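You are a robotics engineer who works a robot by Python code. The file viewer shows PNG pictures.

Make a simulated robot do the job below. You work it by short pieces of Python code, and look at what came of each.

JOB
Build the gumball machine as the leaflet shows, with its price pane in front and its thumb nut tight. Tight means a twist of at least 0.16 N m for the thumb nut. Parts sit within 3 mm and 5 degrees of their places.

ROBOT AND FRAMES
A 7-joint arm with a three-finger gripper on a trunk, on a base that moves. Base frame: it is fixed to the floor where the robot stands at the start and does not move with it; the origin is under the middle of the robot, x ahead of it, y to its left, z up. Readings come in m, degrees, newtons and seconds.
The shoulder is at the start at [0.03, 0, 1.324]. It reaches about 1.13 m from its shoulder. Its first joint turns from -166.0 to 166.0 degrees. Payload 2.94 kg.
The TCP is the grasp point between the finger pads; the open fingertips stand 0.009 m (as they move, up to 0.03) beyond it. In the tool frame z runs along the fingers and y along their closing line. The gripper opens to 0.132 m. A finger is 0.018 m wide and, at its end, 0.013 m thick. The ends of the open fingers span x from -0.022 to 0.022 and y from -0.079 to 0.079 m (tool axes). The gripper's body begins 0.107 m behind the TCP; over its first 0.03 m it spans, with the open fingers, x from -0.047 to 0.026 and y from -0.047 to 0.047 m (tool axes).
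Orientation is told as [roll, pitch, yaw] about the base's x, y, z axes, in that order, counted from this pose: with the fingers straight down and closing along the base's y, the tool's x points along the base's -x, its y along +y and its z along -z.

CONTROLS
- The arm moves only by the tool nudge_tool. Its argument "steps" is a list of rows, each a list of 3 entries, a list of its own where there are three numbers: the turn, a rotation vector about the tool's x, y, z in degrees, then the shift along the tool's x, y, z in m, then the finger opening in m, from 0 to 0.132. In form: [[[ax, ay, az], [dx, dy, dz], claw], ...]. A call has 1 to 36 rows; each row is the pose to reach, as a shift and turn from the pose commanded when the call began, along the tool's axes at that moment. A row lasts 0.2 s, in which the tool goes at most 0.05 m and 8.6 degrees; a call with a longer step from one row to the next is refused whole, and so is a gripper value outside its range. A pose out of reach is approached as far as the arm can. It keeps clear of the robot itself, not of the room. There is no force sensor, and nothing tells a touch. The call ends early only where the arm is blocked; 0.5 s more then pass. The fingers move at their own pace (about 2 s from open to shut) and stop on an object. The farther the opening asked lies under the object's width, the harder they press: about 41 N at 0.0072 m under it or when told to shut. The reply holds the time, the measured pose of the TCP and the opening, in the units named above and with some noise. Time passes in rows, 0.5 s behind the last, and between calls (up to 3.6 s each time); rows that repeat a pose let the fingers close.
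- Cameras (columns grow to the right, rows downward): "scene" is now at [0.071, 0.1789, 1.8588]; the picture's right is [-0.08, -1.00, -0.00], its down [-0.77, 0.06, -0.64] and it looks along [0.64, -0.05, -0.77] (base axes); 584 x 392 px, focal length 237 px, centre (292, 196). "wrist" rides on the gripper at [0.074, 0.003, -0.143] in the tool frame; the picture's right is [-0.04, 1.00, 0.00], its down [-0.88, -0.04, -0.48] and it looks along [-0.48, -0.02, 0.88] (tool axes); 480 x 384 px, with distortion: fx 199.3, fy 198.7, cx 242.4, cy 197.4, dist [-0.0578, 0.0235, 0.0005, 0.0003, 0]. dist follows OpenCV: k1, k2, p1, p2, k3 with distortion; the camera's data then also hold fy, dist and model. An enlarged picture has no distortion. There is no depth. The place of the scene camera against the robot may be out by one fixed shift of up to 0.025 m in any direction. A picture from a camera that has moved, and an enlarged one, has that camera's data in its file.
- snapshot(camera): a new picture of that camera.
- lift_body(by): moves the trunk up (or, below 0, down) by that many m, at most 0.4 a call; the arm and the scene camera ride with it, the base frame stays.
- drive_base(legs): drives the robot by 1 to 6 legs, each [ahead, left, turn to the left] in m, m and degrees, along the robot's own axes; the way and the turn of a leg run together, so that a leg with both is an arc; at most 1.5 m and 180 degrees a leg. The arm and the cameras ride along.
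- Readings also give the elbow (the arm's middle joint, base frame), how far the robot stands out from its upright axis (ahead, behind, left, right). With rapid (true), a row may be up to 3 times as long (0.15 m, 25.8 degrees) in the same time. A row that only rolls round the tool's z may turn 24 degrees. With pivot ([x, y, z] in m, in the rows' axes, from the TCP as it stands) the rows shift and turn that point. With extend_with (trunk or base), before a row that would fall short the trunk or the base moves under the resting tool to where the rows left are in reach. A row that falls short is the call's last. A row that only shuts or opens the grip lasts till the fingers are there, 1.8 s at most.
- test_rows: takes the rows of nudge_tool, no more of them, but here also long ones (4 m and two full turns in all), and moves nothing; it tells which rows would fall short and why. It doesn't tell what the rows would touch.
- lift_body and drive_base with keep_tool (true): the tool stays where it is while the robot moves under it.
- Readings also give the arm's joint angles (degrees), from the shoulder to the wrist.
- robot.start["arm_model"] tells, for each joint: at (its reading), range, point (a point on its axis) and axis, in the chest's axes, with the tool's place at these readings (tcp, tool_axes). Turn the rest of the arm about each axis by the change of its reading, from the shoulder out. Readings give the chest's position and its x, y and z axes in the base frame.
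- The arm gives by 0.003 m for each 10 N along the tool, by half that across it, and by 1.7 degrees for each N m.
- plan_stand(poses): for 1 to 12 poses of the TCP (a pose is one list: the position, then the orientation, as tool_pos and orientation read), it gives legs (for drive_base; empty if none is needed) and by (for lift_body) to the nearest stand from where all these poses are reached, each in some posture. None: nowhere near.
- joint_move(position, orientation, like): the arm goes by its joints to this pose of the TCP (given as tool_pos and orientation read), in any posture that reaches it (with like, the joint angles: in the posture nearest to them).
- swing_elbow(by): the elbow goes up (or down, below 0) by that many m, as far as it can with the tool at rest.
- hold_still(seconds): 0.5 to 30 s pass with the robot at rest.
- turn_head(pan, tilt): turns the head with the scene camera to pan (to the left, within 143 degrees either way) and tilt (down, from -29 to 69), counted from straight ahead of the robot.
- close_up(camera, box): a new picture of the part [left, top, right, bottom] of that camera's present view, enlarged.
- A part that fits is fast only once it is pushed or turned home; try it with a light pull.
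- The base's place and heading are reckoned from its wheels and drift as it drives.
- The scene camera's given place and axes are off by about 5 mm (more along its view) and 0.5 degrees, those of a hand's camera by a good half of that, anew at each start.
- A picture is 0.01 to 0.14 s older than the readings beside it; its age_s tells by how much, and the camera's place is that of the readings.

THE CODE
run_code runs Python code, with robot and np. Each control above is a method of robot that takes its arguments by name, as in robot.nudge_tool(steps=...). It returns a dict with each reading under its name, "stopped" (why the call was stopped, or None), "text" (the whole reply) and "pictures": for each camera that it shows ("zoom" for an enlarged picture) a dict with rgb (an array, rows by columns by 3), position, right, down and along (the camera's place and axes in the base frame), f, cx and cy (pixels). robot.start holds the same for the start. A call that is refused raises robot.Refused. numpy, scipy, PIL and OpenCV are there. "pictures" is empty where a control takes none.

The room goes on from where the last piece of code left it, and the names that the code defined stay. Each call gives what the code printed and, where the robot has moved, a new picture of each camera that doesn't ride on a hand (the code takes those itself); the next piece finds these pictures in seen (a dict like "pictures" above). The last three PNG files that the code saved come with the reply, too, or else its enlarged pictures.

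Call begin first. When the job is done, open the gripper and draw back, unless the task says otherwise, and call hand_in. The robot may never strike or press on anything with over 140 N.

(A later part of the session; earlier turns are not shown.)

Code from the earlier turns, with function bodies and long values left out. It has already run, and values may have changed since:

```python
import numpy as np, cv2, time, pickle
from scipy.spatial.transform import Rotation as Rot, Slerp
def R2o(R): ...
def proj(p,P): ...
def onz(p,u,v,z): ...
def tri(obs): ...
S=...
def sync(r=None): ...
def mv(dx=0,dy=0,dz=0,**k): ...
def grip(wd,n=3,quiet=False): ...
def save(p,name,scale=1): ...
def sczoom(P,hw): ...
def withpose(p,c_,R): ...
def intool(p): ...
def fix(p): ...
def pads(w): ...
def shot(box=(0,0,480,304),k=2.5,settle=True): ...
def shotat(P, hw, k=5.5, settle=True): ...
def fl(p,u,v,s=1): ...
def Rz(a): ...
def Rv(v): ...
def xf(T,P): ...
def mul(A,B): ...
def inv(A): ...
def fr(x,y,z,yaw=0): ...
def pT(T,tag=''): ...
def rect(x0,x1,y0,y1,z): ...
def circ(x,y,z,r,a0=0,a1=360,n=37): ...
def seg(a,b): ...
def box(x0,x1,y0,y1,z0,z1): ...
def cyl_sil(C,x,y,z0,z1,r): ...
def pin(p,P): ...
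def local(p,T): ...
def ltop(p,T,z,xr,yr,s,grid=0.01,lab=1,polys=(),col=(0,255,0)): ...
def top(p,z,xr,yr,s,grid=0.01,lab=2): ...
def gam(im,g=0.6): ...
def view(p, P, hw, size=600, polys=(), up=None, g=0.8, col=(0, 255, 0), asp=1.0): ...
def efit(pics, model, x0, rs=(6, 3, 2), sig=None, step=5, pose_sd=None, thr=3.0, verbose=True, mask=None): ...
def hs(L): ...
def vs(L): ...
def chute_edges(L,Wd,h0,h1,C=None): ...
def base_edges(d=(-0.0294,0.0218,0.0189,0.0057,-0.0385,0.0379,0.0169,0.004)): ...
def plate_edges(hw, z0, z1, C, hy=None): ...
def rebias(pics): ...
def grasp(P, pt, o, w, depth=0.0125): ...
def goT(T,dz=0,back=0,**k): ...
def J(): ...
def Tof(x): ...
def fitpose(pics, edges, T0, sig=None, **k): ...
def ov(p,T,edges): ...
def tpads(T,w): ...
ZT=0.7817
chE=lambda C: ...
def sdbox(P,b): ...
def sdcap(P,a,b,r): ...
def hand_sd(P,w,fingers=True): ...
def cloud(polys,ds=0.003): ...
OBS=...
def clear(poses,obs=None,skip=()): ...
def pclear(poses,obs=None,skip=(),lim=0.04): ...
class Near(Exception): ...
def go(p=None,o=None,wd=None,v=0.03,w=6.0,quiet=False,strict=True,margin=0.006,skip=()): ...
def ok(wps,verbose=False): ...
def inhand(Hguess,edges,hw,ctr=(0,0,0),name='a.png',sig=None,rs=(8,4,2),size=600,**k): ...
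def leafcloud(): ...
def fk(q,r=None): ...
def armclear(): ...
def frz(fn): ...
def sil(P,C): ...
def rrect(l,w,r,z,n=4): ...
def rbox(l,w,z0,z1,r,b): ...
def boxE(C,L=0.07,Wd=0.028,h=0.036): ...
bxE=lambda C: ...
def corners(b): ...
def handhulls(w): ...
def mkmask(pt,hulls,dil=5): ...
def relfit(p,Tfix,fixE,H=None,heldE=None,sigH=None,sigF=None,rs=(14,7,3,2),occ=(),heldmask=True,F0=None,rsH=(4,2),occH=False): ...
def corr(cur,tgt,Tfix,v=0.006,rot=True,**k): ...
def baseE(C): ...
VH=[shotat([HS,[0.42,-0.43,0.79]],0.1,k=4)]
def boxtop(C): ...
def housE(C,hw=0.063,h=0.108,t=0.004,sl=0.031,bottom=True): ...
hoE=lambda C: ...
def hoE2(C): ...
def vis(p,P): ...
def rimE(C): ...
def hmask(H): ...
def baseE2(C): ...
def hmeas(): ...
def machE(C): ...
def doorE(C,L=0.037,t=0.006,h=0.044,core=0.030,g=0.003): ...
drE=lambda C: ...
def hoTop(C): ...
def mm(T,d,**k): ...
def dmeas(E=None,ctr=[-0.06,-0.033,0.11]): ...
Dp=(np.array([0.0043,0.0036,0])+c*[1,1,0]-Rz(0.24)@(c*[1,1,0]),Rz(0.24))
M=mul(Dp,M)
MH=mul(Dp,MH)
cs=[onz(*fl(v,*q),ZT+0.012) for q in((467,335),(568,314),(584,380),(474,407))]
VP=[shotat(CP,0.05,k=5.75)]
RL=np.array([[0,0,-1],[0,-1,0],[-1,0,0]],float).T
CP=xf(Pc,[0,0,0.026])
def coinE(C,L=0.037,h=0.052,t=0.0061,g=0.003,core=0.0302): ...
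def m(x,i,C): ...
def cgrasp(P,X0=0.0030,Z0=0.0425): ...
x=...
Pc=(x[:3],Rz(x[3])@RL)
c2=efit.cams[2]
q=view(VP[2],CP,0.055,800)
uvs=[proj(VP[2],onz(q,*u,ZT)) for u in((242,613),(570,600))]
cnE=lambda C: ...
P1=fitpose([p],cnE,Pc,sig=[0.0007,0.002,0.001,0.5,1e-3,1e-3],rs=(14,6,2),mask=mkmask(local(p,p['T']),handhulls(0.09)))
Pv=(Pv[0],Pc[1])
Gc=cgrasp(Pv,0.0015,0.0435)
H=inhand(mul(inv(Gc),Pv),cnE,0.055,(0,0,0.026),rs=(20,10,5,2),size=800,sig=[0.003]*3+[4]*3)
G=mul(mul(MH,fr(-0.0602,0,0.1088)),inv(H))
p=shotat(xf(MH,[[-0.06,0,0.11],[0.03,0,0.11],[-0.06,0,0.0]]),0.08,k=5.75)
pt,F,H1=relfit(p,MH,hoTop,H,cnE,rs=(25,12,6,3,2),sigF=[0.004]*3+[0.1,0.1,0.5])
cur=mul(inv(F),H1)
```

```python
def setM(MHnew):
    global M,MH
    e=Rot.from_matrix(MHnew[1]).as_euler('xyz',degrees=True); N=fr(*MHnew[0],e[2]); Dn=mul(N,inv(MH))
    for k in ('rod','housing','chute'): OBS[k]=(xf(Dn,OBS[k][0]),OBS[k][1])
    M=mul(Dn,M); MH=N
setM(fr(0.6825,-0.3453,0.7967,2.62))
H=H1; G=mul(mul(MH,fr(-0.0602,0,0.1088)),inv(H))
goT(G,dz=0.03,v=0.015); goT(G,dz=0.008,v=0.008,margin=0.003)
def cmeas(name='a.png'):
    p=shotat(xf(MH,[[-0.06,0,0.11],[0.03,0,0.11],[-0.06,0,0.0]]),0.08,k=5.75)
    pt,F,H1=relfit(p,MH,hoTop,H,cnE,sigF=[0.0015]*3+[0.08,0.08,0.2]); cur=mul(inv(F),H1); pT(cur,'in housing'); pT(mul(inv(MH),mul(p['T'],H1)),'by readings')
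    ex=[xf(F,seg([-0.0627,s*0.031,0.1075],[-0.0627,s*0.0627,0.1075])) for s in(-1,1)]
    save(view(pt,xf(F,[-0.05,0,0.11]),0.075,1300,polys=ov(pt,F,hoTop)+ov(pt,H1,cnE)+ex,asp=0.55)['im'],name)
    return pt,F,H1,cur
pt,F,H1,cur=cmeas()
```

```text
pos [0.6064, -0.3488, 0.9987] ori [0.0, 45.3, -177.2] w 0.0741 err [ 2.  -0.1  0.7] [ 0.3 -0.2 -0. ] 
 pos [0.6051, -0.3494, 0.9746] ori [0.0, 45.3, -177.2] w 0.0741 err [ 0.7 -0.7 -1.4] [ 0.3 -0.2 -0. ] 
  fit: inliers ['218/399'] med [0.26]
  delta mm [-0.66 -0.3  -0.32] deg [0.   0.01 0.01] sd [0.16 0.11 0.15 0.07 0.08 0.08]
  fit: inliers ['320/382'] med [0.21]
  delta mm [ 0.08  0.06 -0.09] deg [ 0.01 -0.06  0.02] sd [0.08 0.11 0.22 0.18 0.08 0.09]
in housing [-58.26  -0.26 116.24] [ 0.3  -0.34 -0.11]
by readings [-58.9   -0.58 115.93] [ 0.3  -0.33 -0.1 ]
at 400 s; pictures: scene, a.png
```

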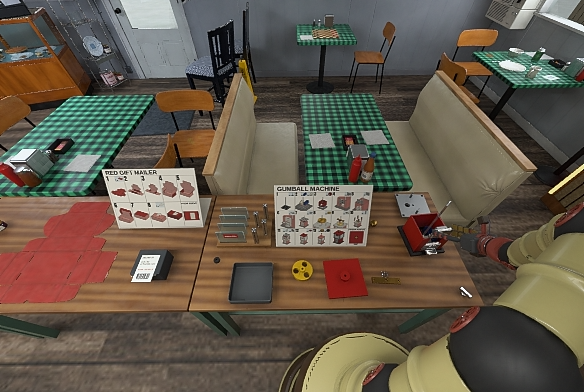

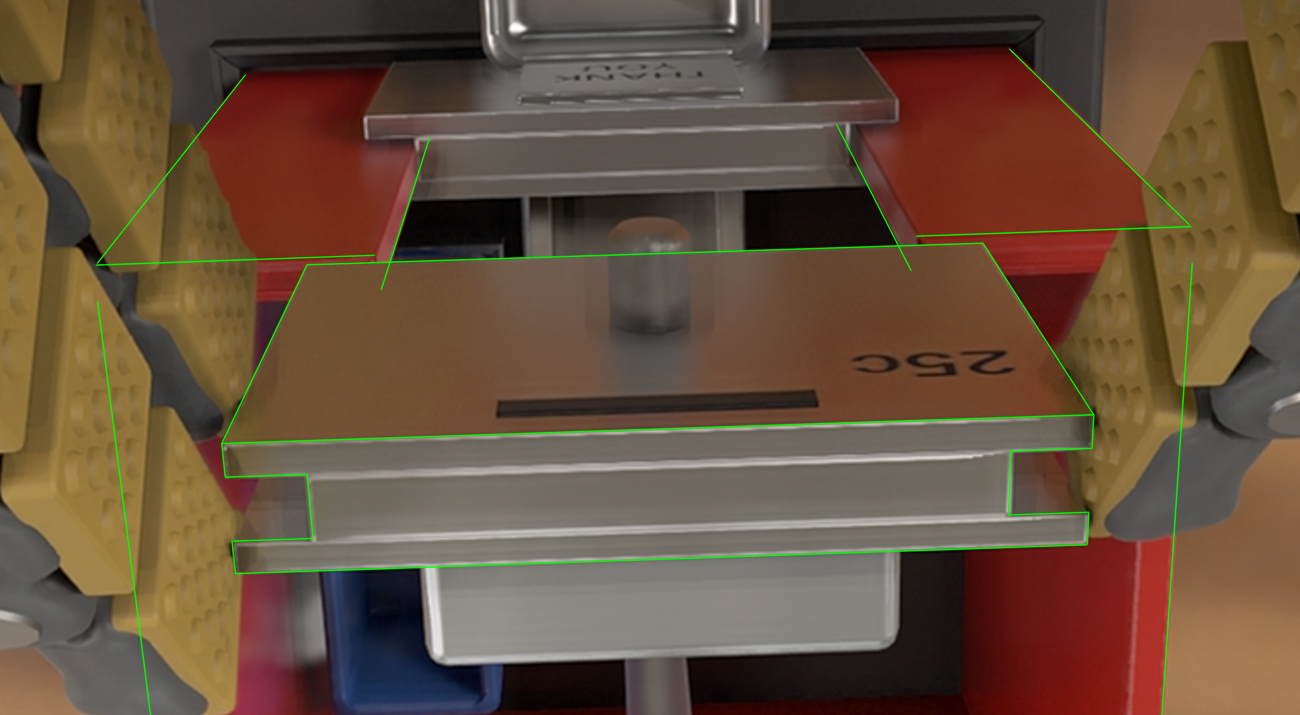

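```python
corr(cur,fr(-0.0601,0,0.1112),MH,v=0.003)
pt,F,H1,cur=cmeas()
```

```text
pos [0.6048, -0.3473, 0.9699] ori [0.6, 45.1, -176.4] w 0.0741 err [ 1.9  0.9 -1.2] [ 0.2 -0.4  0.2] 
  fit: inliers ['218/406'] med [0.22]
  delta mm [ 0.19 -0.21 -1.08] deg [-0.01  0.    0.01] sd [0.18 0.11 0.15 0.07 0.08 0.08]
  fit: inliers ['322/382'] med [0.21]
  delta mm [-0.03  0.01  0.04] deg [ 0.01 -0.02  0.03] sd [0.08 0.1  0.22 0.18 0.08 0.09]
in housing [-59.77   0.6  112.66] [-0.15 -0.05  0.36]
by readings [-59.58   0.39 111.58] [-0.16 -0.05  0.38]
at 401 s; pictures: scene, a.png
```

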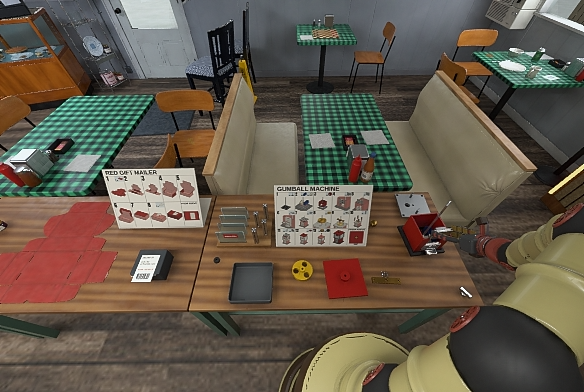

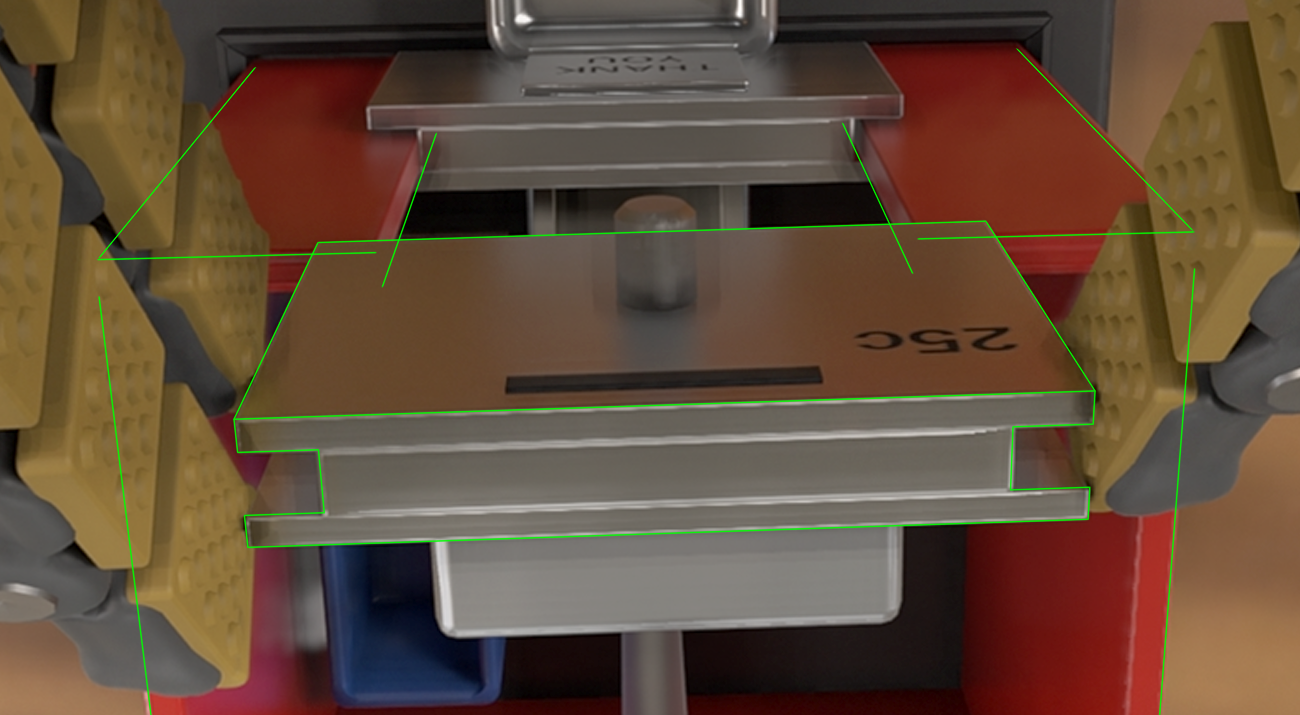

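```python
c2=(cur[0],Rz(0.18)); corr(c2,fr(-0.0602,0.0001,0.1105),MH,v=0.002,quiet=True)
mm(MH,[0,0,-9],v=0.0015)
pt,F,H1,cur=cmeas()
```

```text
pos [0.604, -0.3481, 0.9603] ori [0.6, 44.9, -176.9] w 0.0741 err [1.5 0.6 0.4] [ 0.2 -0.2 -0.1] 
  fit: inliers ['248/427'] med [0.2]
  delta mm [ 0.34 -0.65 -0.27] deg [-0.03  0.01 -0.02] sd [0.16 0.11 0.13 0.07 0.08 0.07]
  fit: inliers ['321/382'] med [0.2]
  delta mm [ 0.03  0.03 -0.02] deg [ 0.03 -0.04  0.03] sd [0.08 0.1  0.22 0.18 0.08 0.09]
in housing [-61.1    0.04 101.63] [-0.12  0.08 -0.1 ]
by readings [-60.75  -0.54 101.36] [-0.14  0.08 -0.12]
at 404 s; pictures: scene, a.png
```

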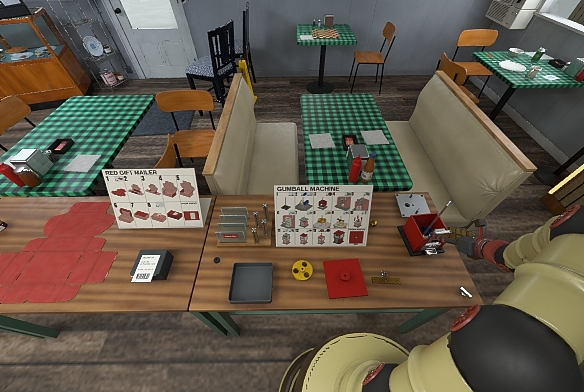

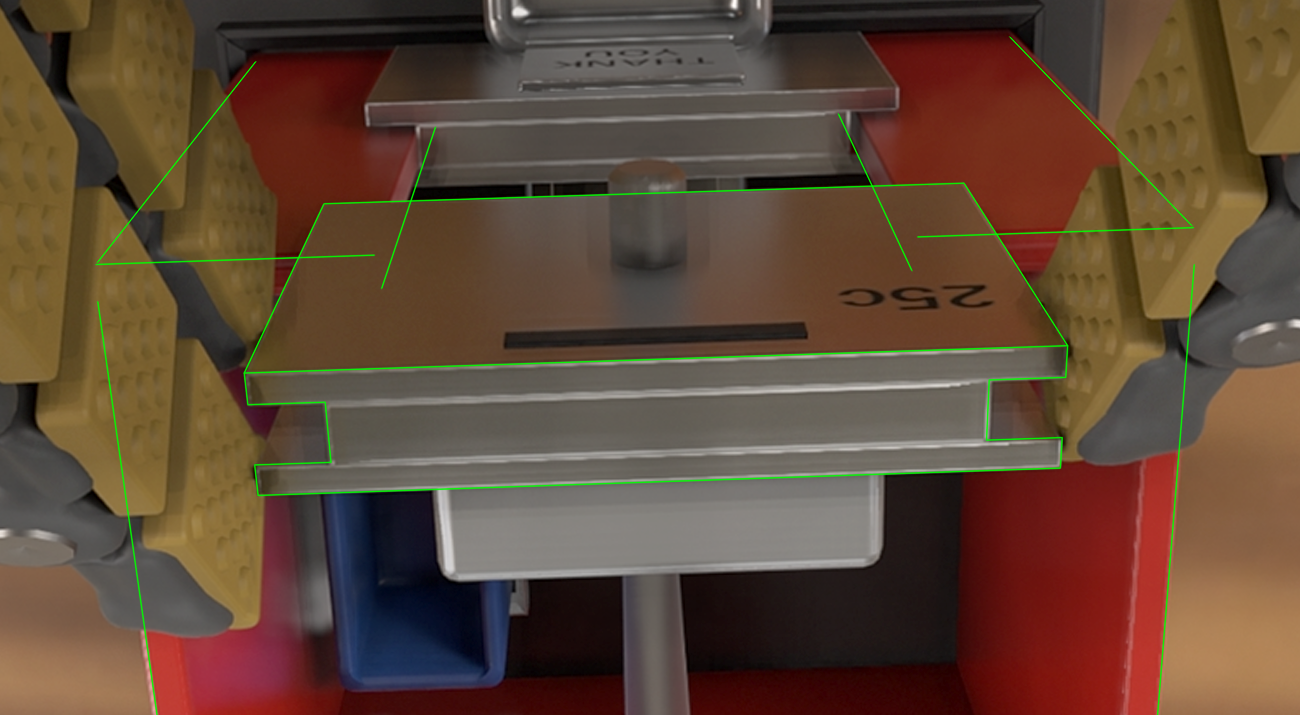

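```python
wall=np.vstack([cloud([seg([xx,s*0.037,0.109],[xx,s*0.0627,0.109])],0.001) for xx in(-0.0627,-0.0602,-0.0577) for s in(-1,1)])
for zb in (0.076,0.074,0.072,0.070):
    Tt=mul(fr(-0.0602,0,zb),inv(H1)); print(zb,hand_sd(xf(inv(Tt),wall),0.074)['fing'].min())
mm(MH,[0.6,0,-26],v=0.003)
pt,F,H1,cur=cmeas()
```

```text
0.076 0.0039827409799431295
0.074 0.002513769980524579
0.072 0.0010995463070142004
0.07 -0.0003130521645243172
 pos [0.6031, -0.3491, 0.9353] ori [0.7, 44.9, -176.9] w 0.0741 err [-0.  -0.5  1.4] [ 0.1 -0.2 -0.2] 
  fit: inliers ['304/483'] med [0.18]
  delta mm [-0.71 -0.3  -0.35] deg [-0.03 -0.   -0.13] sd [0.12 0.1  0.08 0.06 0.07 0.05]
  fit: inliers ['322/382'] med [0.2]
  delta mm [0.02 0.04 0.05] deg [ 0.09 -0.07  0.03] sd [0.08 0.11 0.23 0.19 0.08 0.09]
in housing [-60.41  -0.84  76.09] [-0.01  0.09 -0.01]
by readings [-61.13  -0.96  75.74] [-0.03  0.08 -0.15]
at 407 s; pictures: scene, a.png
```

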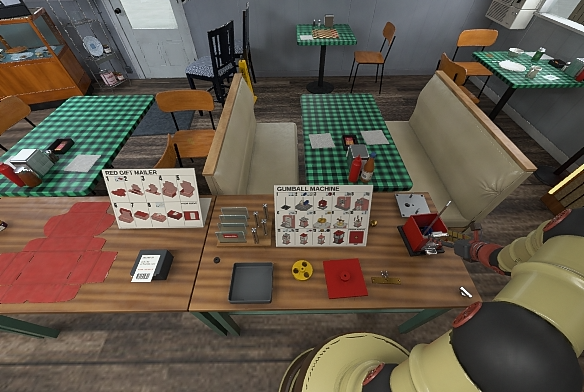

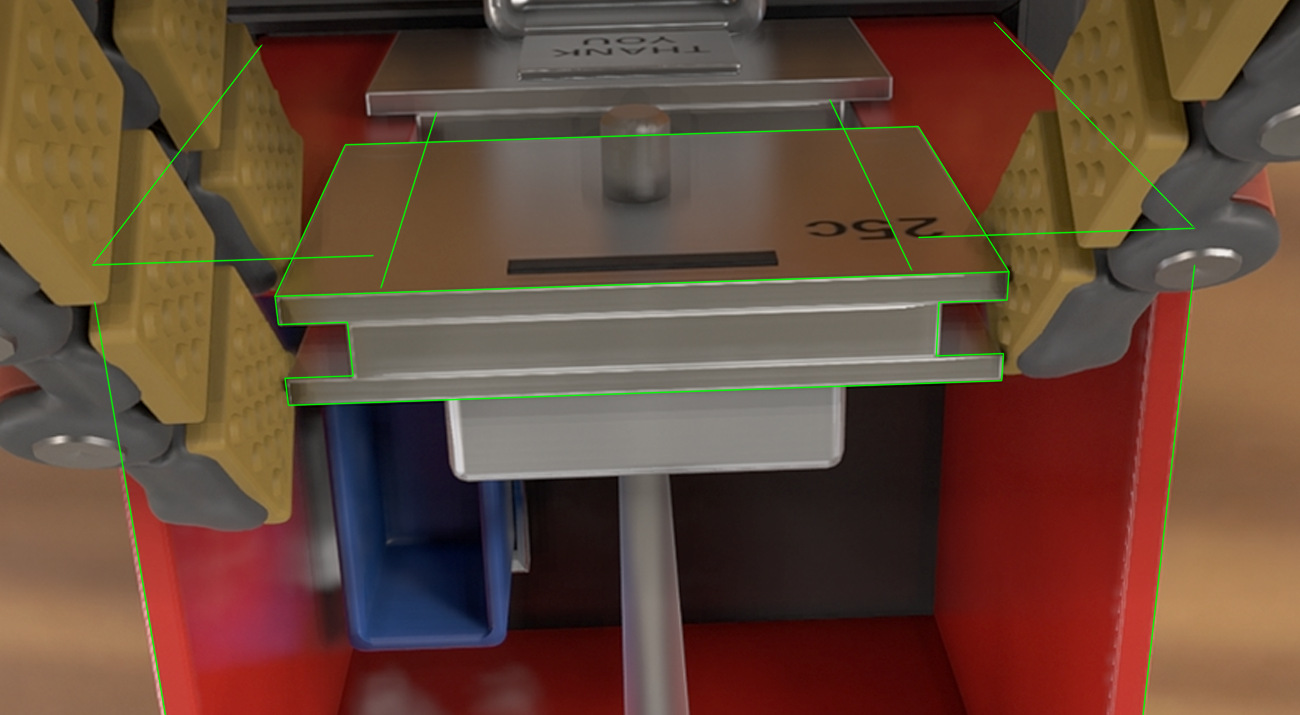

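```python
mm(MH,[0,0.5,-4.3],v=0.002)
for wd in (0.0672,0.0704,0.0737): grip(wd,2)
grip(0.086,3); HELD=None
go(S.p-S.R[:,2]*0.03,v=0.01,margin=-1); grip(0.12,3,quiet=True)
p=shotat(xf(MH,[[-0.06,0,0.11],[0.03,0,0.11],[-0.06,0,0.0]]),0.08,k=5.75)
pt,F,_=relfit(p,MH,hoTop); Hc=fitpose([pt],cnE,mul(F,fr(-0.0602,0,0.0555)),sig=[0.0005,0.001,0.004,1,1,1],rs=(10,5,2)); pT(mul(inv(F),Hc),'coin plate'); pT(mul(p['T'],F))
save(view(pt,xf(F,[-0.05,0,0.09]),0.085,1000,polys=ov(pt,F,hoTop)+ov(pt,Hc,cnE),asp=0.7)['im'],'a.png')
```

```text
pos [0.604, -0.3481, 0.9295] ori [0.7, 44.9, -176.9] w 0.0741 err [ 0.9  0.  -0.1] [ 0.1 -0.2 -0.2] 
 pos [0.604, -0.3481, 0.9291] ori [0.6, 44.9, -176.9] w 0.0741 err [ 0.9  0.  -0.5] [ 0.2 -0.2 -0.1] 
 pos [0.6042, -0.3481, 0.9296] ori [0.5, 44.7, -177.1] w 0.0741 err [ 1.1  0.  -0. ] [ 0.2  0.  -0.2] 
 pos [0.6034, -0.3487, 0.9299] ori [0.5, 44.6, -177.0] w 0.0741 err [ 0.3 -0.6  0.3] [ 0.2  0.1 -0.1] 
 pos [0.6043, -0.3493, 0.9297] ori [0.4, 44.6, -177.1] w 0.0855 err [ 1.2 -1.2  0.1] [ 0.3  0.1 -0.1] 
 pos [0.5832, -0.3492, 0.9517] ori [0.4, 44.6, -177.1] w 0.0855 err [ 1.2 -0.2  0.8] [ 0.3  0.1 -0.1] 
  fit: inliers ['306/449'] med [0.22]
  delta mm [-0.87 -0.04  0.21] deg [-0.03 -0.02 -0.03] sd [0.13 0.1  0.1  0.06 0.07 0.05]
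  fit: inliers ['278/312'] med [0.33]
  delta mm [-0.48  0.37  0.26] deg [-0.13  0.01 -0.13] sd [0.14 0.16 0.37 0.25 0.11 0.13]
coin plate [-60.68   0.37  55.76] [-0.13  0.01 -0.13]
 [ 681.63 -345.38  796.91] [-0.03 -0.02  2.59]
at 416 s; pictures: scene, a.png
```

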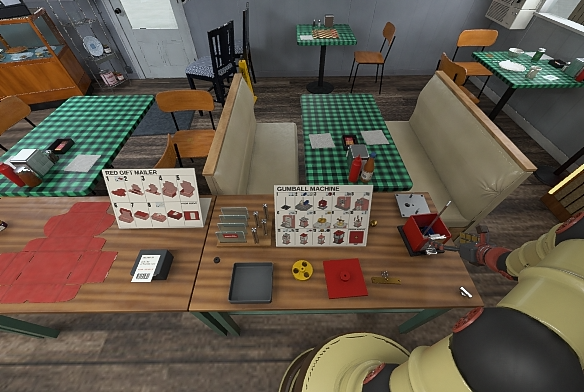

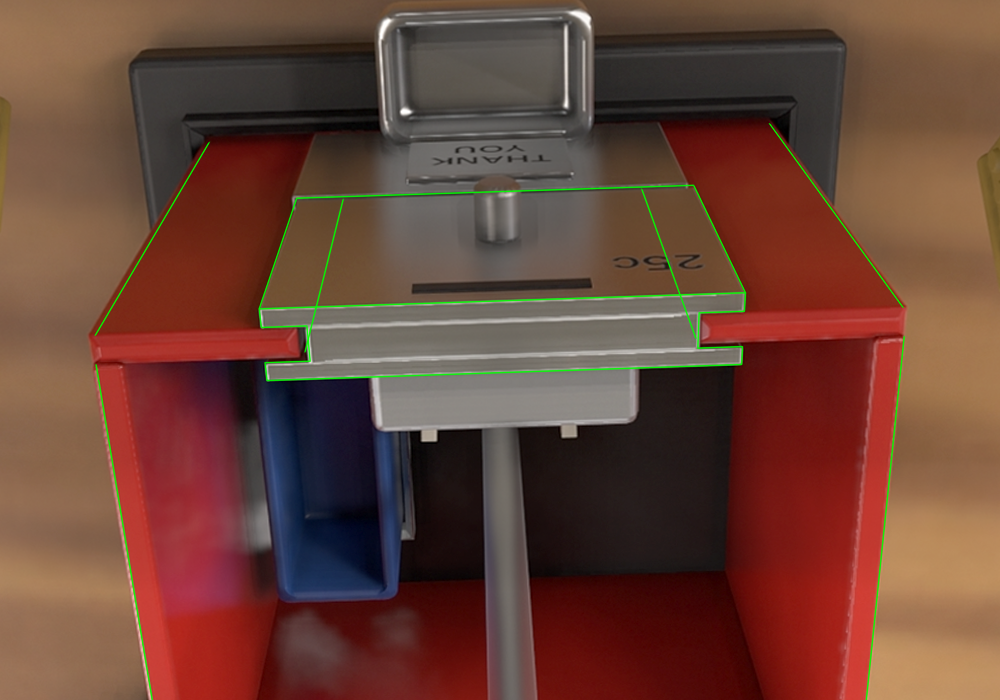

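```python
setM(fr(0.6821,-0.3454,0.7968,2.6))
X,e=tri([fl(VH[0],514,383),fl(VH[1],332,711)]); CR=xf(Dp,X)+[-0.0018,-0.0005,0]; print(CR,e)
go([0.5,-0.38,0.98],[0,20,-170],quiet=True)
go([CR[0]+0.01,CR[1],0.9],[0,0,-152]); armclear(); VK=[shotat(CR,0.04,k=5.75)]
go([CR[0],CR[1]+0.03,0.86],[0,-35,-62]); armclear(); VK.append(shotat(CR,0.04,k=5.75))
Q=[view(v,CR-[0,0,0.008],0.04,700,g=0.7) for v in VK]; save(hs([q['im'] for q in Q]),'a.png')
```

```text
[ 0.4252 -0.4222  0.8018] [0.0006 0.0006]
 pos [0.4374, -0.4213, 0.8991] ori [0.4, 0.2, -151.8] w 0.1197 err [ 2.2  0.9 -0.9] [-0.3 -0.4  0.2] 
  arm clear {} joints [60.6, 37.7, 23.5, 85.1, 0.5, 33.2, 91.5] chest z 1.2425
 pos [0.4264, -0.3914, 0.8603] ori [0.3, -34.9, -62.1] w 0.1197 err [1.2 0.8 0.3] [ 0.2 -0.2  0.1] 
  arm clear {} joints [59.1, -5.8, 96.0, 60.9, -163.4, 6.5, 166.6] chest z 1.2432
at 425 s; pictures: scene, a.png
```

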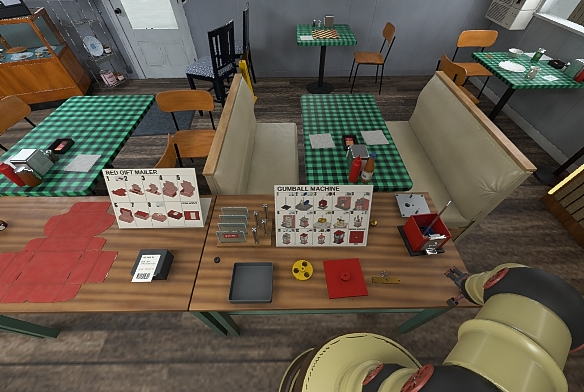

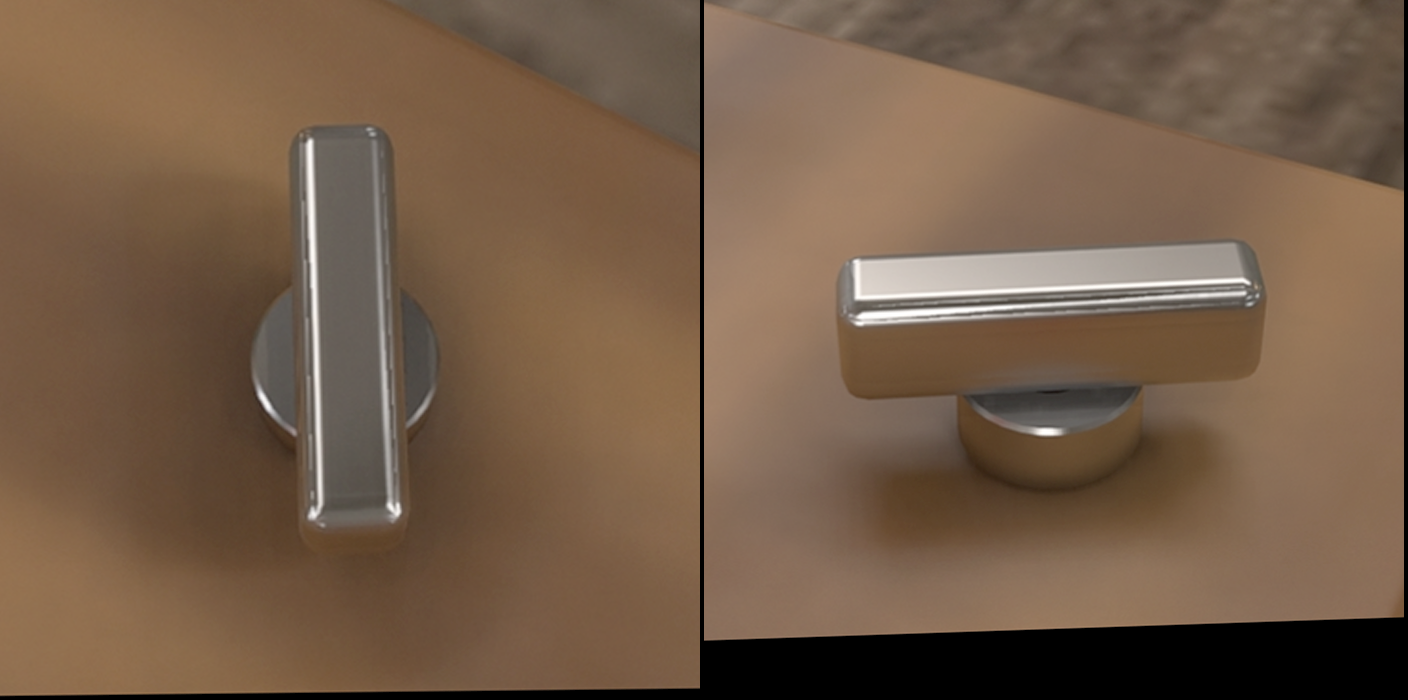

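```python
def sphbox(l,w,z0,z1,r):
    P=[]
    for a in (0,30,60,90):
        s,c_=np.sin(np.radians(a)),np.cos(np.radians(a)); d=r*(1-c_)
        for z in (z1-r+r*s,z0+r-r*s): P.append(rrect(l-d,w-d,max(r-d,1e-5),z))
    return np.vstack(P)
def crankE(C,l=0.024,w=0.006,z0=0.012,z1=0.024,rh=0.011,hh=0.010):
    bar=sphbox(l,w,z0,z1,0.002); hub=np.vstack([circ(0,0,z,r,0,350,36) for z,r in((0,rh-0.0006),(0.0006,rh),(hh-0.0006,rh),(hh,rh-0.0006))])
    s=sil(hub,C)
    def vis_():
        mid=(s[:-1]+s[1:])/2; t=np.linspace(0,0.3,120)[:,None,None]; Pp=mid+(C-mid)*t
        return [j for j in range(len(mid)) if sdbox(Pp[:,j],[-l,l,-w,w,z0,z1]).min()>0.0006]
    return [sil(bar,C)]+[s[j:j+2] for j in frz(vis_)]
def m(x,i,C):
    T=fr(*x[:4]); return [xf(T,e) for e in crankE(frz(lambda: xf(inv(T),C)),*x[4:])]
x=efit(VK,m,[CR[0],CR[1],ZT,28,0.024,0.006,0.011,0.023,0.011,0.010],rs=(25,12,6,3,2),pose_sd=0.0005,sig=[.01,.01,.001,5]+[.003]*6,thr=2); print(x*1000,efit.sd*1000)
save(hs([view(v,CR-[0,0,0.008],0.04,600,polys=m(x,0,v['position']))['im'] for v in efit.cams]),'a.png')
mv(dz=0.08,quiet=True)
r=robot.joint_move(position=[0.44,-0.41,0.98],orientation=[0,0,-152],like=[60,30,20,90,0,40,92]); sync(r); J()
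```

```text
fit: inliers ['104/131', '135/168'] med [0.23, 0.22]
  cam shifts mm [[0.01, 0.18, 0.01], [-0.01, -0.18, 0.12]]
[  425.6291  -422.1399   781.206  27119.2984    23.6626     3.9275     9.0532    25.0991    10.9415    10.0928] [  0.4144   0.4956   0.6647 183.2734   0.1538   0.0585   0.2572   0.268    0.1641   1.4026]
[59.7, 25.9, 30.1, 82.7, -0.2, 41.1, 93.0] [0.2796, -0.1473, 1.532]
at 430 s; pictures: scene, a.png
```

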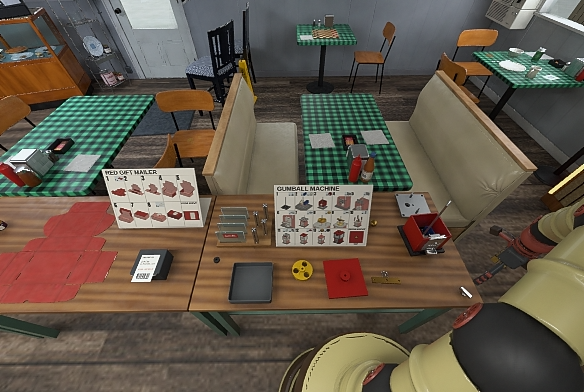

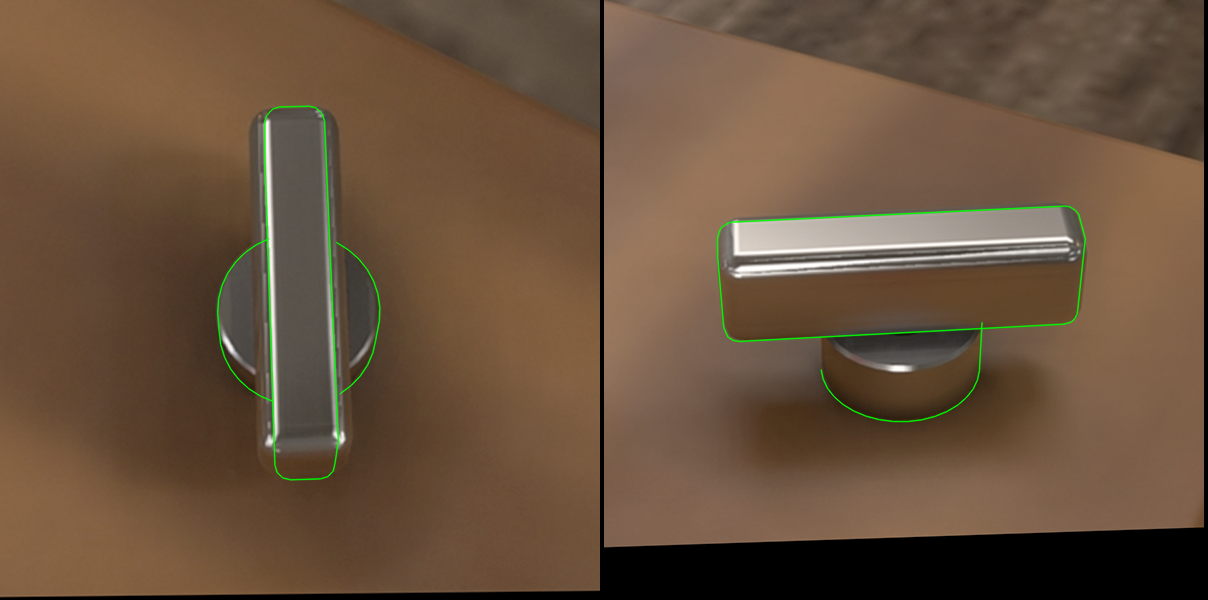

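```python
x=efit(VK,m,[x[0],x[1],x[2],x[3],0.024,0.006,0.0103,0.024,0.011,0.010],rs=(3,2),pose_sd=0.0005,sig=[.01,.01,.001,5,.001,.0001,.002,.002,.001,.0005],thr=1.5); print(x*1000)
Pk=fr(*x[:4]); Dk=x[4:]; ckE=lambda C: crankE(C,*Dk)
qa,qb,qc=view(VP[0],np.mean(cs,0),0.055,700),view(VP[1],np.mean(cs,0),0.055,700),None
def shaftE(C,zs,xt,r=0.004,y=0):
    P=np.vstack([np.c_[np.full(24,xx),y+rr*np.cos(np.arange(24)*np.pi/12),zs+rr*np.sin(np.arange(24)*np.pi/12)] for xx,rr in((-0.0061,r),(xt+0.0015,r),(xt,r-0.0015))]); return [sil(P,C)]
def m2(x,i,C):
    T=(x[:3],Rz(x[3])@RL); Cl=frz(lambda: xf(inv(T),C)); return [xf(T,e) for e in cnE(Cl)+shaftE(Cl,*x[4:])]
xs=efit(VP,m2,np.r_[Pc[0],12.36,0.024,-0.016,0.004,0],rs=(10,5,3,2),pose_sd=0.0005,sig=[.003]*3+[2,.003,.003,.0005,.001],thr=2); print(xs*1000)
im1=hs([view(v,xf(Pc,[-0.01,0,0.025]),0.02,350,polys=m2(xs,0,v['position']))['im'] for v in efit.cams])
Gk=grasp(Pk,[0,0,0.0125],[0,0,180],0.012,depth=0)
grip(0.034,quiet=True); goT(Gk,dz=0.025); 
p=shotat(CR,0.04,k=5.75); P1=fitpose([p],ckE,Pk,sig=[0.002,0.002,0.0005,1e-3,1e-3,0.3],rs=(10,4,2),thr=1.5)
Pv=vis(p,P1); print((Pv[0]-Pk[0])*1000)
save(vs([im1,view(p,CR,0.04,600,polys=ov(p,P1,ckE))['im']]),'a.png')
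```

```text
fit: inliers ['105/131', '129/170'] med [0.32, 0.23]
  cam shifts mm [[0.12, 0.16, -0.02], [-0.12, -0.16, 0.1]]
[  425.6137  -422.3967   780.9191 27057.6216    23.666      5.9716    10.915     24.202     10.9812    10.0121]
  fit: inliers ['341/394', '204/265', '251/355'] med [0.25, 0.19, 0.43]
  cam shifts mm [[-0.62, 0.2, 0.27], [0.82, -0.13, -0.11], [-0.2, -0.07, -0.15]]
[  593.9416   619.5983   800.0538 12360.3567    23.4173   -16.2708     4.0281    -0.0275]
 pos [0.4265, -0.4238, 0.8477] ori [-0.1, 0.2, -152.8] w 0.034 err [ 0.9 -1.4  1.2] [ 0.2 -0.1  0.1] 
  fit: inliers ['131/169'] med [0.23]
  delta mm [ 0.28 -0.76 -0.15] deg [-0.   -0.    0.04] sd [0.2  0.04 0.41 0.   0.   0.16]
[-0.6424  1.1366 -1.7509]
at 435 s; pictures: scene, a.png
```

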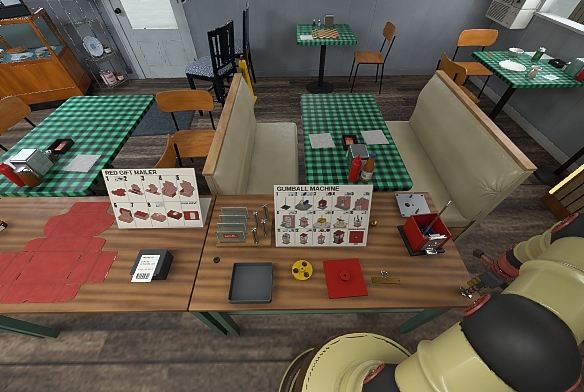

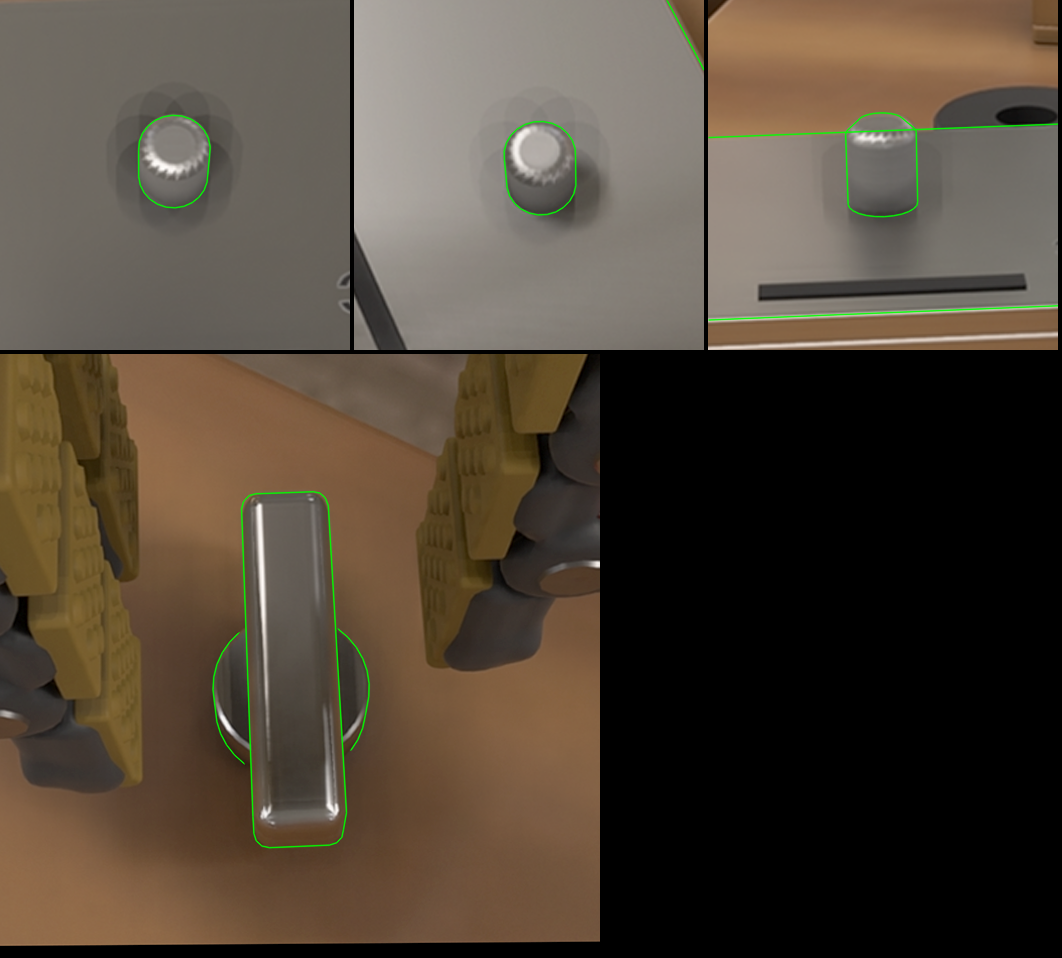

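```python
Pv=(Pv[0]*[1,1,0]+[0,0,0.5*(Pv[0][2]+Pk[0][2])],Pk[1]); Gk=grasp(Pv,[0,0,0.0125],[0,0,180],0.012,depth=0)
goT(Gk,v=0.006); grip(0.0,4); mv(dz=0.04,v=0.01)
H0=mul(inv(Gk),Pv); p=shotat(xf(mul((S.p,S.R),H0),[0,0,0.012]),0.04,k=5.75); pt=intool(p)
H=fitpose([pt],ckE,H0,sig=[0.002,0.0005,0.002,1,1,0.5],rs=(14,6,2),thr=1.5,mask=mkmask(pt,handhulls(0.012),2))
save(view(pt,xf(H,[0,0,0.012]),0.035,700,polys=ov(pt,H,ckE),g=0.65)['im'],'a.png')
```

```text
pos [0.4251, -0.4222, 0.8212] ori [-0.1, 0.2, -152.7] w 0.034 err [ 0.1 -0.9  0.6] [ 0.2 -0.1  0.2] 
 pos [0.4251, -0.4221, 0.8212] ori [-0.1, 0.2, -153.3] w 0.0121 err [ 0.1 -0.8  0.6] [ 0.2 -0.1 -0.4] 
 pos [0.426, -0.4228, 0.863] ori [0.0, 0.2, -153.3] w 0.0121 err [ 1.  -1.5  2.4] [ 0.1 -0.2 -0.4] 
  fit: inliers ['40/189'] med [0.34]
  delta mm [ 0.34 -0.22 -0.2 ] deg [-0.05  0.13  0.05] sd [0.48 0.29 0.72 0.74 0.92 0.22]
at 441 s; pictures: scene, a.png
```

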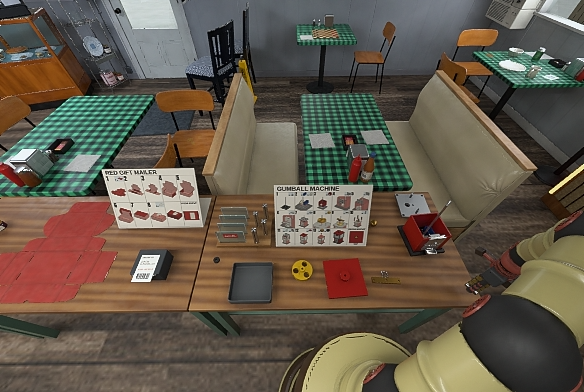

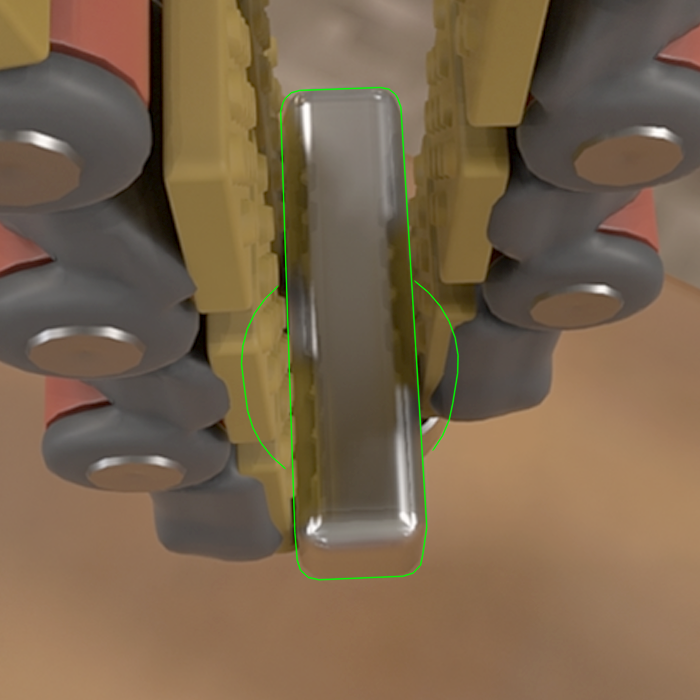

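```python
HELD=(H,[-0.024,0.024,-0.011,0.011,0,0.024])
OBS['tray2']=(cloud([xf(MH,e) for e in box(-0.094,-0.066,-0.021,0.021,0.011,0.026)]),0.001)
OBS['table']=(cloud([seg([xx,-0.48,ZT],[xx,-0.2,ZT]) for xx in np.arange(0.375,0.6,0.01)],0.01),0.0)
def kT(s,gap): return mul(MH,(np.array([-0.0665-gap,0,0.0792]),np.array([[0,s,0],[0,0,-s],[-1,0,0]],float).T))
mv(dz=0.08,quiet=True)
for s in (1,-1):
    print(np.linalg.det(kT(s,0)[1])); G=mul(kT(s,0.05),inv(H)); G0=mul(kT(s,-0.003),inv(H)); print(s,G[0],'tool x',G[1][:,0])
    ok([(G[0]+[0,0,0.06],G[1]),G,G0],True); pclear([(G0[0],G0[1],0.012),(G[0],G[1],0.012)])
```

```text
1.0
1 [ 0.525  -0.353   0.8758] tool x [-0.0477  0.9989  0.0009]
every row is in reach
  clear {'housing': (np.float64(13.4), 'held', 0), 'tray2': (np.float64(26.2), 'fing', 0)}
1.0
-1 [ 0.525  -0.3521  0.8762] tool x [ 0.043  -0.9991 -0.0009]
every row is in reach
  clear {'housing': (np.float64(13.4), 'held', 0), 'tray2': (np.float64(26.6), 'fing', 0)}
at 442 s; pictures: scene
```

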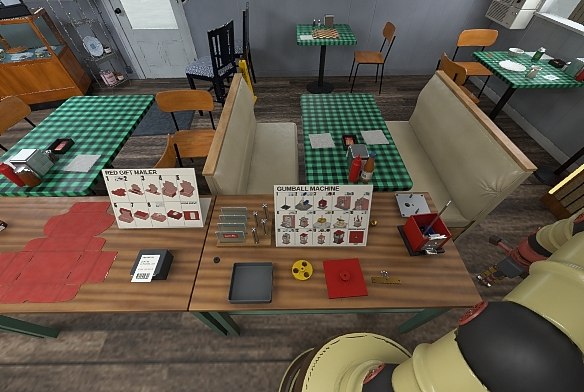

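```python
G=mul(kT(1,0.05),inv(H)); goT(G,dz=0.06,quiet=True); G=mul(kT(1,0.04),inv(H)); goT(G,v=0.015); armclear()
CPm=fr(-0.0604,0.0003,0.0558)
def frontE(C):
    Cl=xf(inv(CPm),C); t=0.0061;L=0.0372;h=0.0525
    E=[xf(CPm,e) for e in [np.array([[-t,L,0.001],[-t,L,h],[-t,-L,h],[-t,-L,0.001]]),seg([-t,-L,0],[-t,L,0])]+shaftE(Cl,0.0234,-0.0163)]
    E+=[seg([-0.0627,-0.0627,0.01],[-0.0627,-0.0627,0.107]),seg([0.0627,0.0627,0.01],[0.0627,0.0627,0.107]) if C[1]>0.07 else seg([-0.0627,0.0627,0.01],[-0.0627,0.0627,0.107])]
    return E
def kmeas(name='a.png',size=900):
    p=shotat(xf(MH,[-0.066,0,0.07]),0.075,k=5.75); pt=intool(p)
    H1=fitpose([pt],ckE,H,sig=[0.0007,0.0003,0.0007,0.5,0.5,0.3],rs=(5,2),thr=1.5,mask=mkmask(pt,handhulls(0.012),2))
    F=fitpose([pt],frontE,mul(inv(p['T']),MH),sig=[0.0012]*3+[0.15,0.15,0.2],rs=(14,7,3,2),mask=mkmask(pt,handhulls(0.012)+[xf(H1,corners([-0.024,0.024,-0.006,0.006,0.01,0.024])),xf(H1,corners([-0.011,0.011,-0.011,0.011,0,0.01]))],3),thr=2)
    cur=mul(inv(F),H1); e=mul(inv(kT0),cur); print('crank origin in housing',cur[0]*1000,'rot err',np.degrees(Rot.from_matrix(cur[1]@kT0[1].T).as_rotvec()),'by readings',mul(inv(MH),mul(p['T'],H1))[0]*1000)
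    save(view(pt,xf(F,[-0.07,0,0.075]),0.065,size,polys=ov(pt,F,frontE)+ov(pt,H1,ckE),up=F[1][:,2],g=0.7)['im'],name)
    return pt,F,H1,cur
kT0=mul(inv(MH),kT(1,0))
pt,F,H1,cur=kmeas()
```

```text
pos [0.5349, -0.3537, 0.8783] ori [89.7, 0.0, -87.5] w 0.0121 err [-0.1 -1.2  2.5] [-0.1  0.2 -0.2] 
  arm clear {'table': 100} joints [74.1, 42.1, 78.4, 39.7, 103.3, 85.2, -70.8] chest z 1.2371
  fit: inliers ['37/189'] med [0.32]
  delta mm [-0.11  0.03  0.32] deg [0.03 0.03 0.04] sd [0.32 0.16 0.54 0.41 0.48 0.18]
  fit: inliers ['199/476'] med [0.21]
  delta mm [-0.87 -0.25  0.76] deg [-0.09  0.01 -0.03] sd [0.43 0.22 0.18 0.06 0.15 0.19]
crank origin in housing [-105.3412   -1.6042   80.7458] rot err [ 0.1372  0.2288 -0.2291] by readings [-106.2077   -1.6631   81.5175]
at 449 s; pictures: scene, a.png
```

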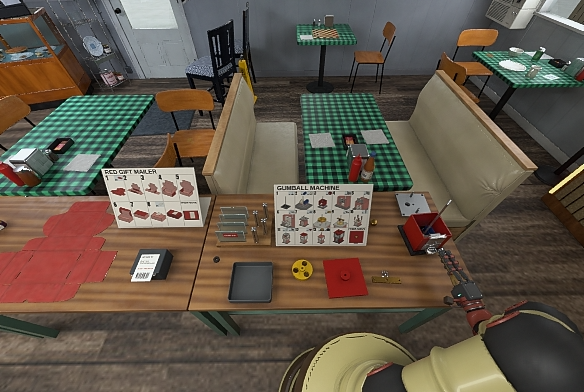

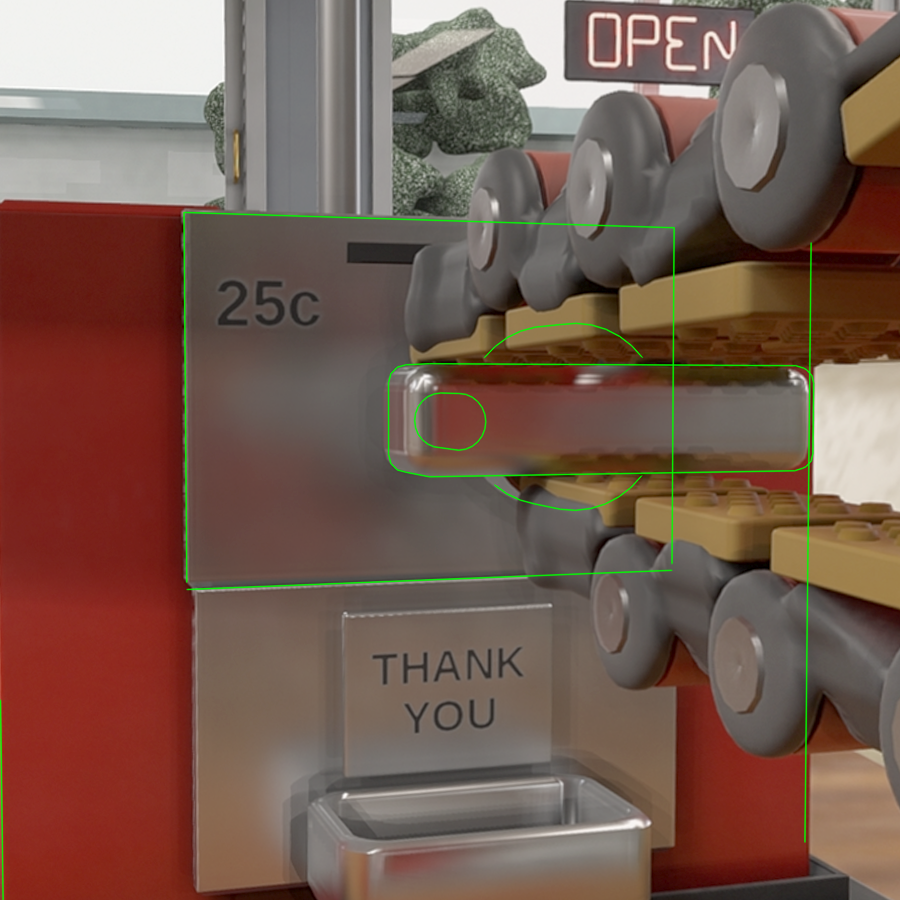

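```python
def kgo(cur,X,gain=1.0,rot=False,v=0.004):
    tg=(np.array([X,0.0003,0.0792]),kT0[1]); c2=(tg[0]+(cur[0]-tg[0])*[1,gain,gain],cur[1]); return corr(c2,tg,MH,v=v,rot=rot)
kgo(cur,-0.0805,rot=True); pt,F,H1,cur=kmeas(size=700)
if np.linalg.norm(cur[0][1:]-[0.0003,0.0792])>0.0004:
    kgo(cur,-0.0785,0.8); pt,F,H1,cur=kmeas(size=700)
```

```text
pos [0.5608, -0.3502, 0.8748] ori [90.2, 0.2, -87.4] w 0.0121 err [ 1.  -0.5  0.7] [ 0.3 -0.  -0.4] 
  fit: inliers ['39/189'] med [0.55]
  delta mm [0.25 0.01 0.05] deg [-0.02  0.05  0.05] sd [0.26 0.15 0.48 0.38 0.46 0.21]
  fit: inliers ['239/523'] med [0.19]
  delta mm [-0.64  0.35 -0.08] deg [-0.03 -0.02 -0.09] sd [0.38 0.22 0.17 0.05 0.15 0.19]
crank origin in housing [-80.3471   1.0114  79.1367] rot err [ 0.1511 -0.2382 -0.0942] by readings [-81.0086   1.5293  79.0277]
 pos [0.5622, -0.3522, 0.874] ori [90.2, 0.2, -87.4] w 0.0121 err [ 0.6 -2.1 -0.2] [ 0.3 -0.  -0.4] 
  fit: inliers ['41/189'] med [0.58]
  delta mm [ 0.29 -0.    0.02] deg [-0.03  0.06  0.06] sd [0.25 0.15 0.49 0.38 0.46 0.21]
  fit: inliers ['235/527'] med [0.22]
  delta mm [-0.7  -0.73  0.19] deg [-0.04 -0.02 -0.07] sd [0.38 0.21 0.17 0.05 0.15 0.19]
crank origin in housing [-78.3977  -0.0245  79.0123] rot err [ 0.1393 -0.3404 -0.1542] by readings [-79.1236  -0.6063  79.1837]
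at 453 s; pictures: scene, a.png
```

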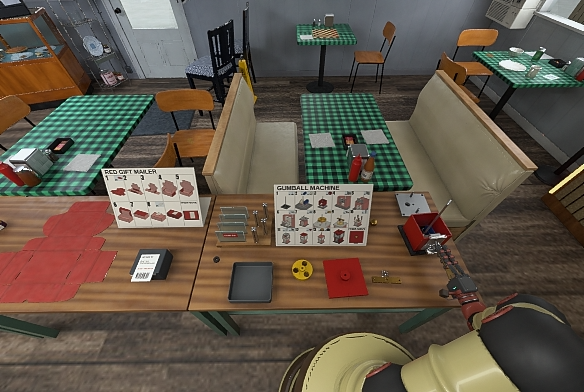

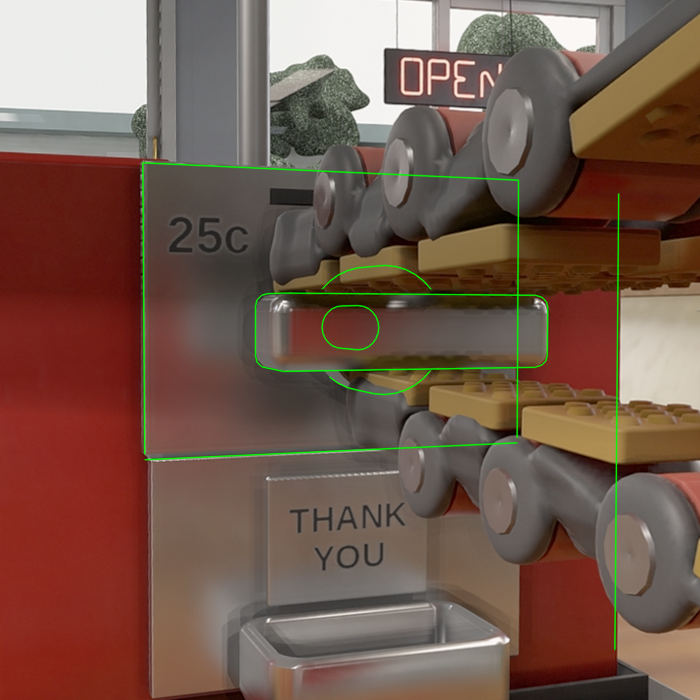

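```python
ims=[]
def scv(P,hw,size=450): 
    z=sczoom(P,0.16); return view(z,P,hw,size,up=[0,0,1],g=0.7)['im']
SP=xf(MH,[-0.05,0,0.05])
ims.append(scv(SP,0.09))
mm(MH,[5,0.2,0.1],v=0.0012); pt,F,H1,cur=kmeas(size=500); ims.append(scv(SP,0.09))
if cur[0][0]>-0.0745:
    mm(MH,[4,0,0],v=0.0012); pt,F,H1,cur=kmeas(size=500); ims.append(scv(SP,0.09))
save(hs(ims),'b.png')
```

```text
pos [0.5687, -0.3512, 0.8743] ori [90.3, -0.3, -87.3] w 0.0121 err [ 2.1 -1.5  0. ] [-0.2 -0.1 -0.3] 
  fit: inliers ['40/189'] med [0.51]
  delta mm [ 0.29 -0.01  0.01] deg [-0.03  0.06  0.1 ] sd [0.25 0.15 0.46 0.38 0.45 0.22]
  fit: inliers ['227/538'] med [0.21]
  delta mm [-1.1  -0.66 -0.12] deg [-0.07 -0.02 -0.08] sd [0.29 0.17 0.17 0.05 0.15 0.15]
crank origin in housing [-72.4447   0.1191  79.1691] rot err [-0.3239 -0.3206 -0.0386] by readings [-73.5675  -0.3454  79.0257]
 pos [0.5709, -0.3521, 0.8762] ori [90.2, -0.2, -87.3] w 0.0121 err [ 0.3 -2.6  1.9] [-0.1 -0.  -0.3] 
  fit: inliers ['46/189'] med [0.41]
  delta mm [0.27 0.02 0.03] deg [-0.1   0.09 -0.01] sd [0.25 0.14 0.47 0.38 0.46 0.19]
  fit: inliers ['215/547'] med [0.21]
  delta mm [-2.43 -0.78  1.51] deg [ 0.02 -0.03  0.13] sd [0.28 0.18 0.17 0.05 0.15 0.15]
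crank origin in housing [-68.5031   0.0244  79.3853] rot err [-0.243  -0.4012 -0.2852] by readings [-70.9726  -0.9318  80.8657]
at 457 s; pictures: scene, a.png, b.png
```

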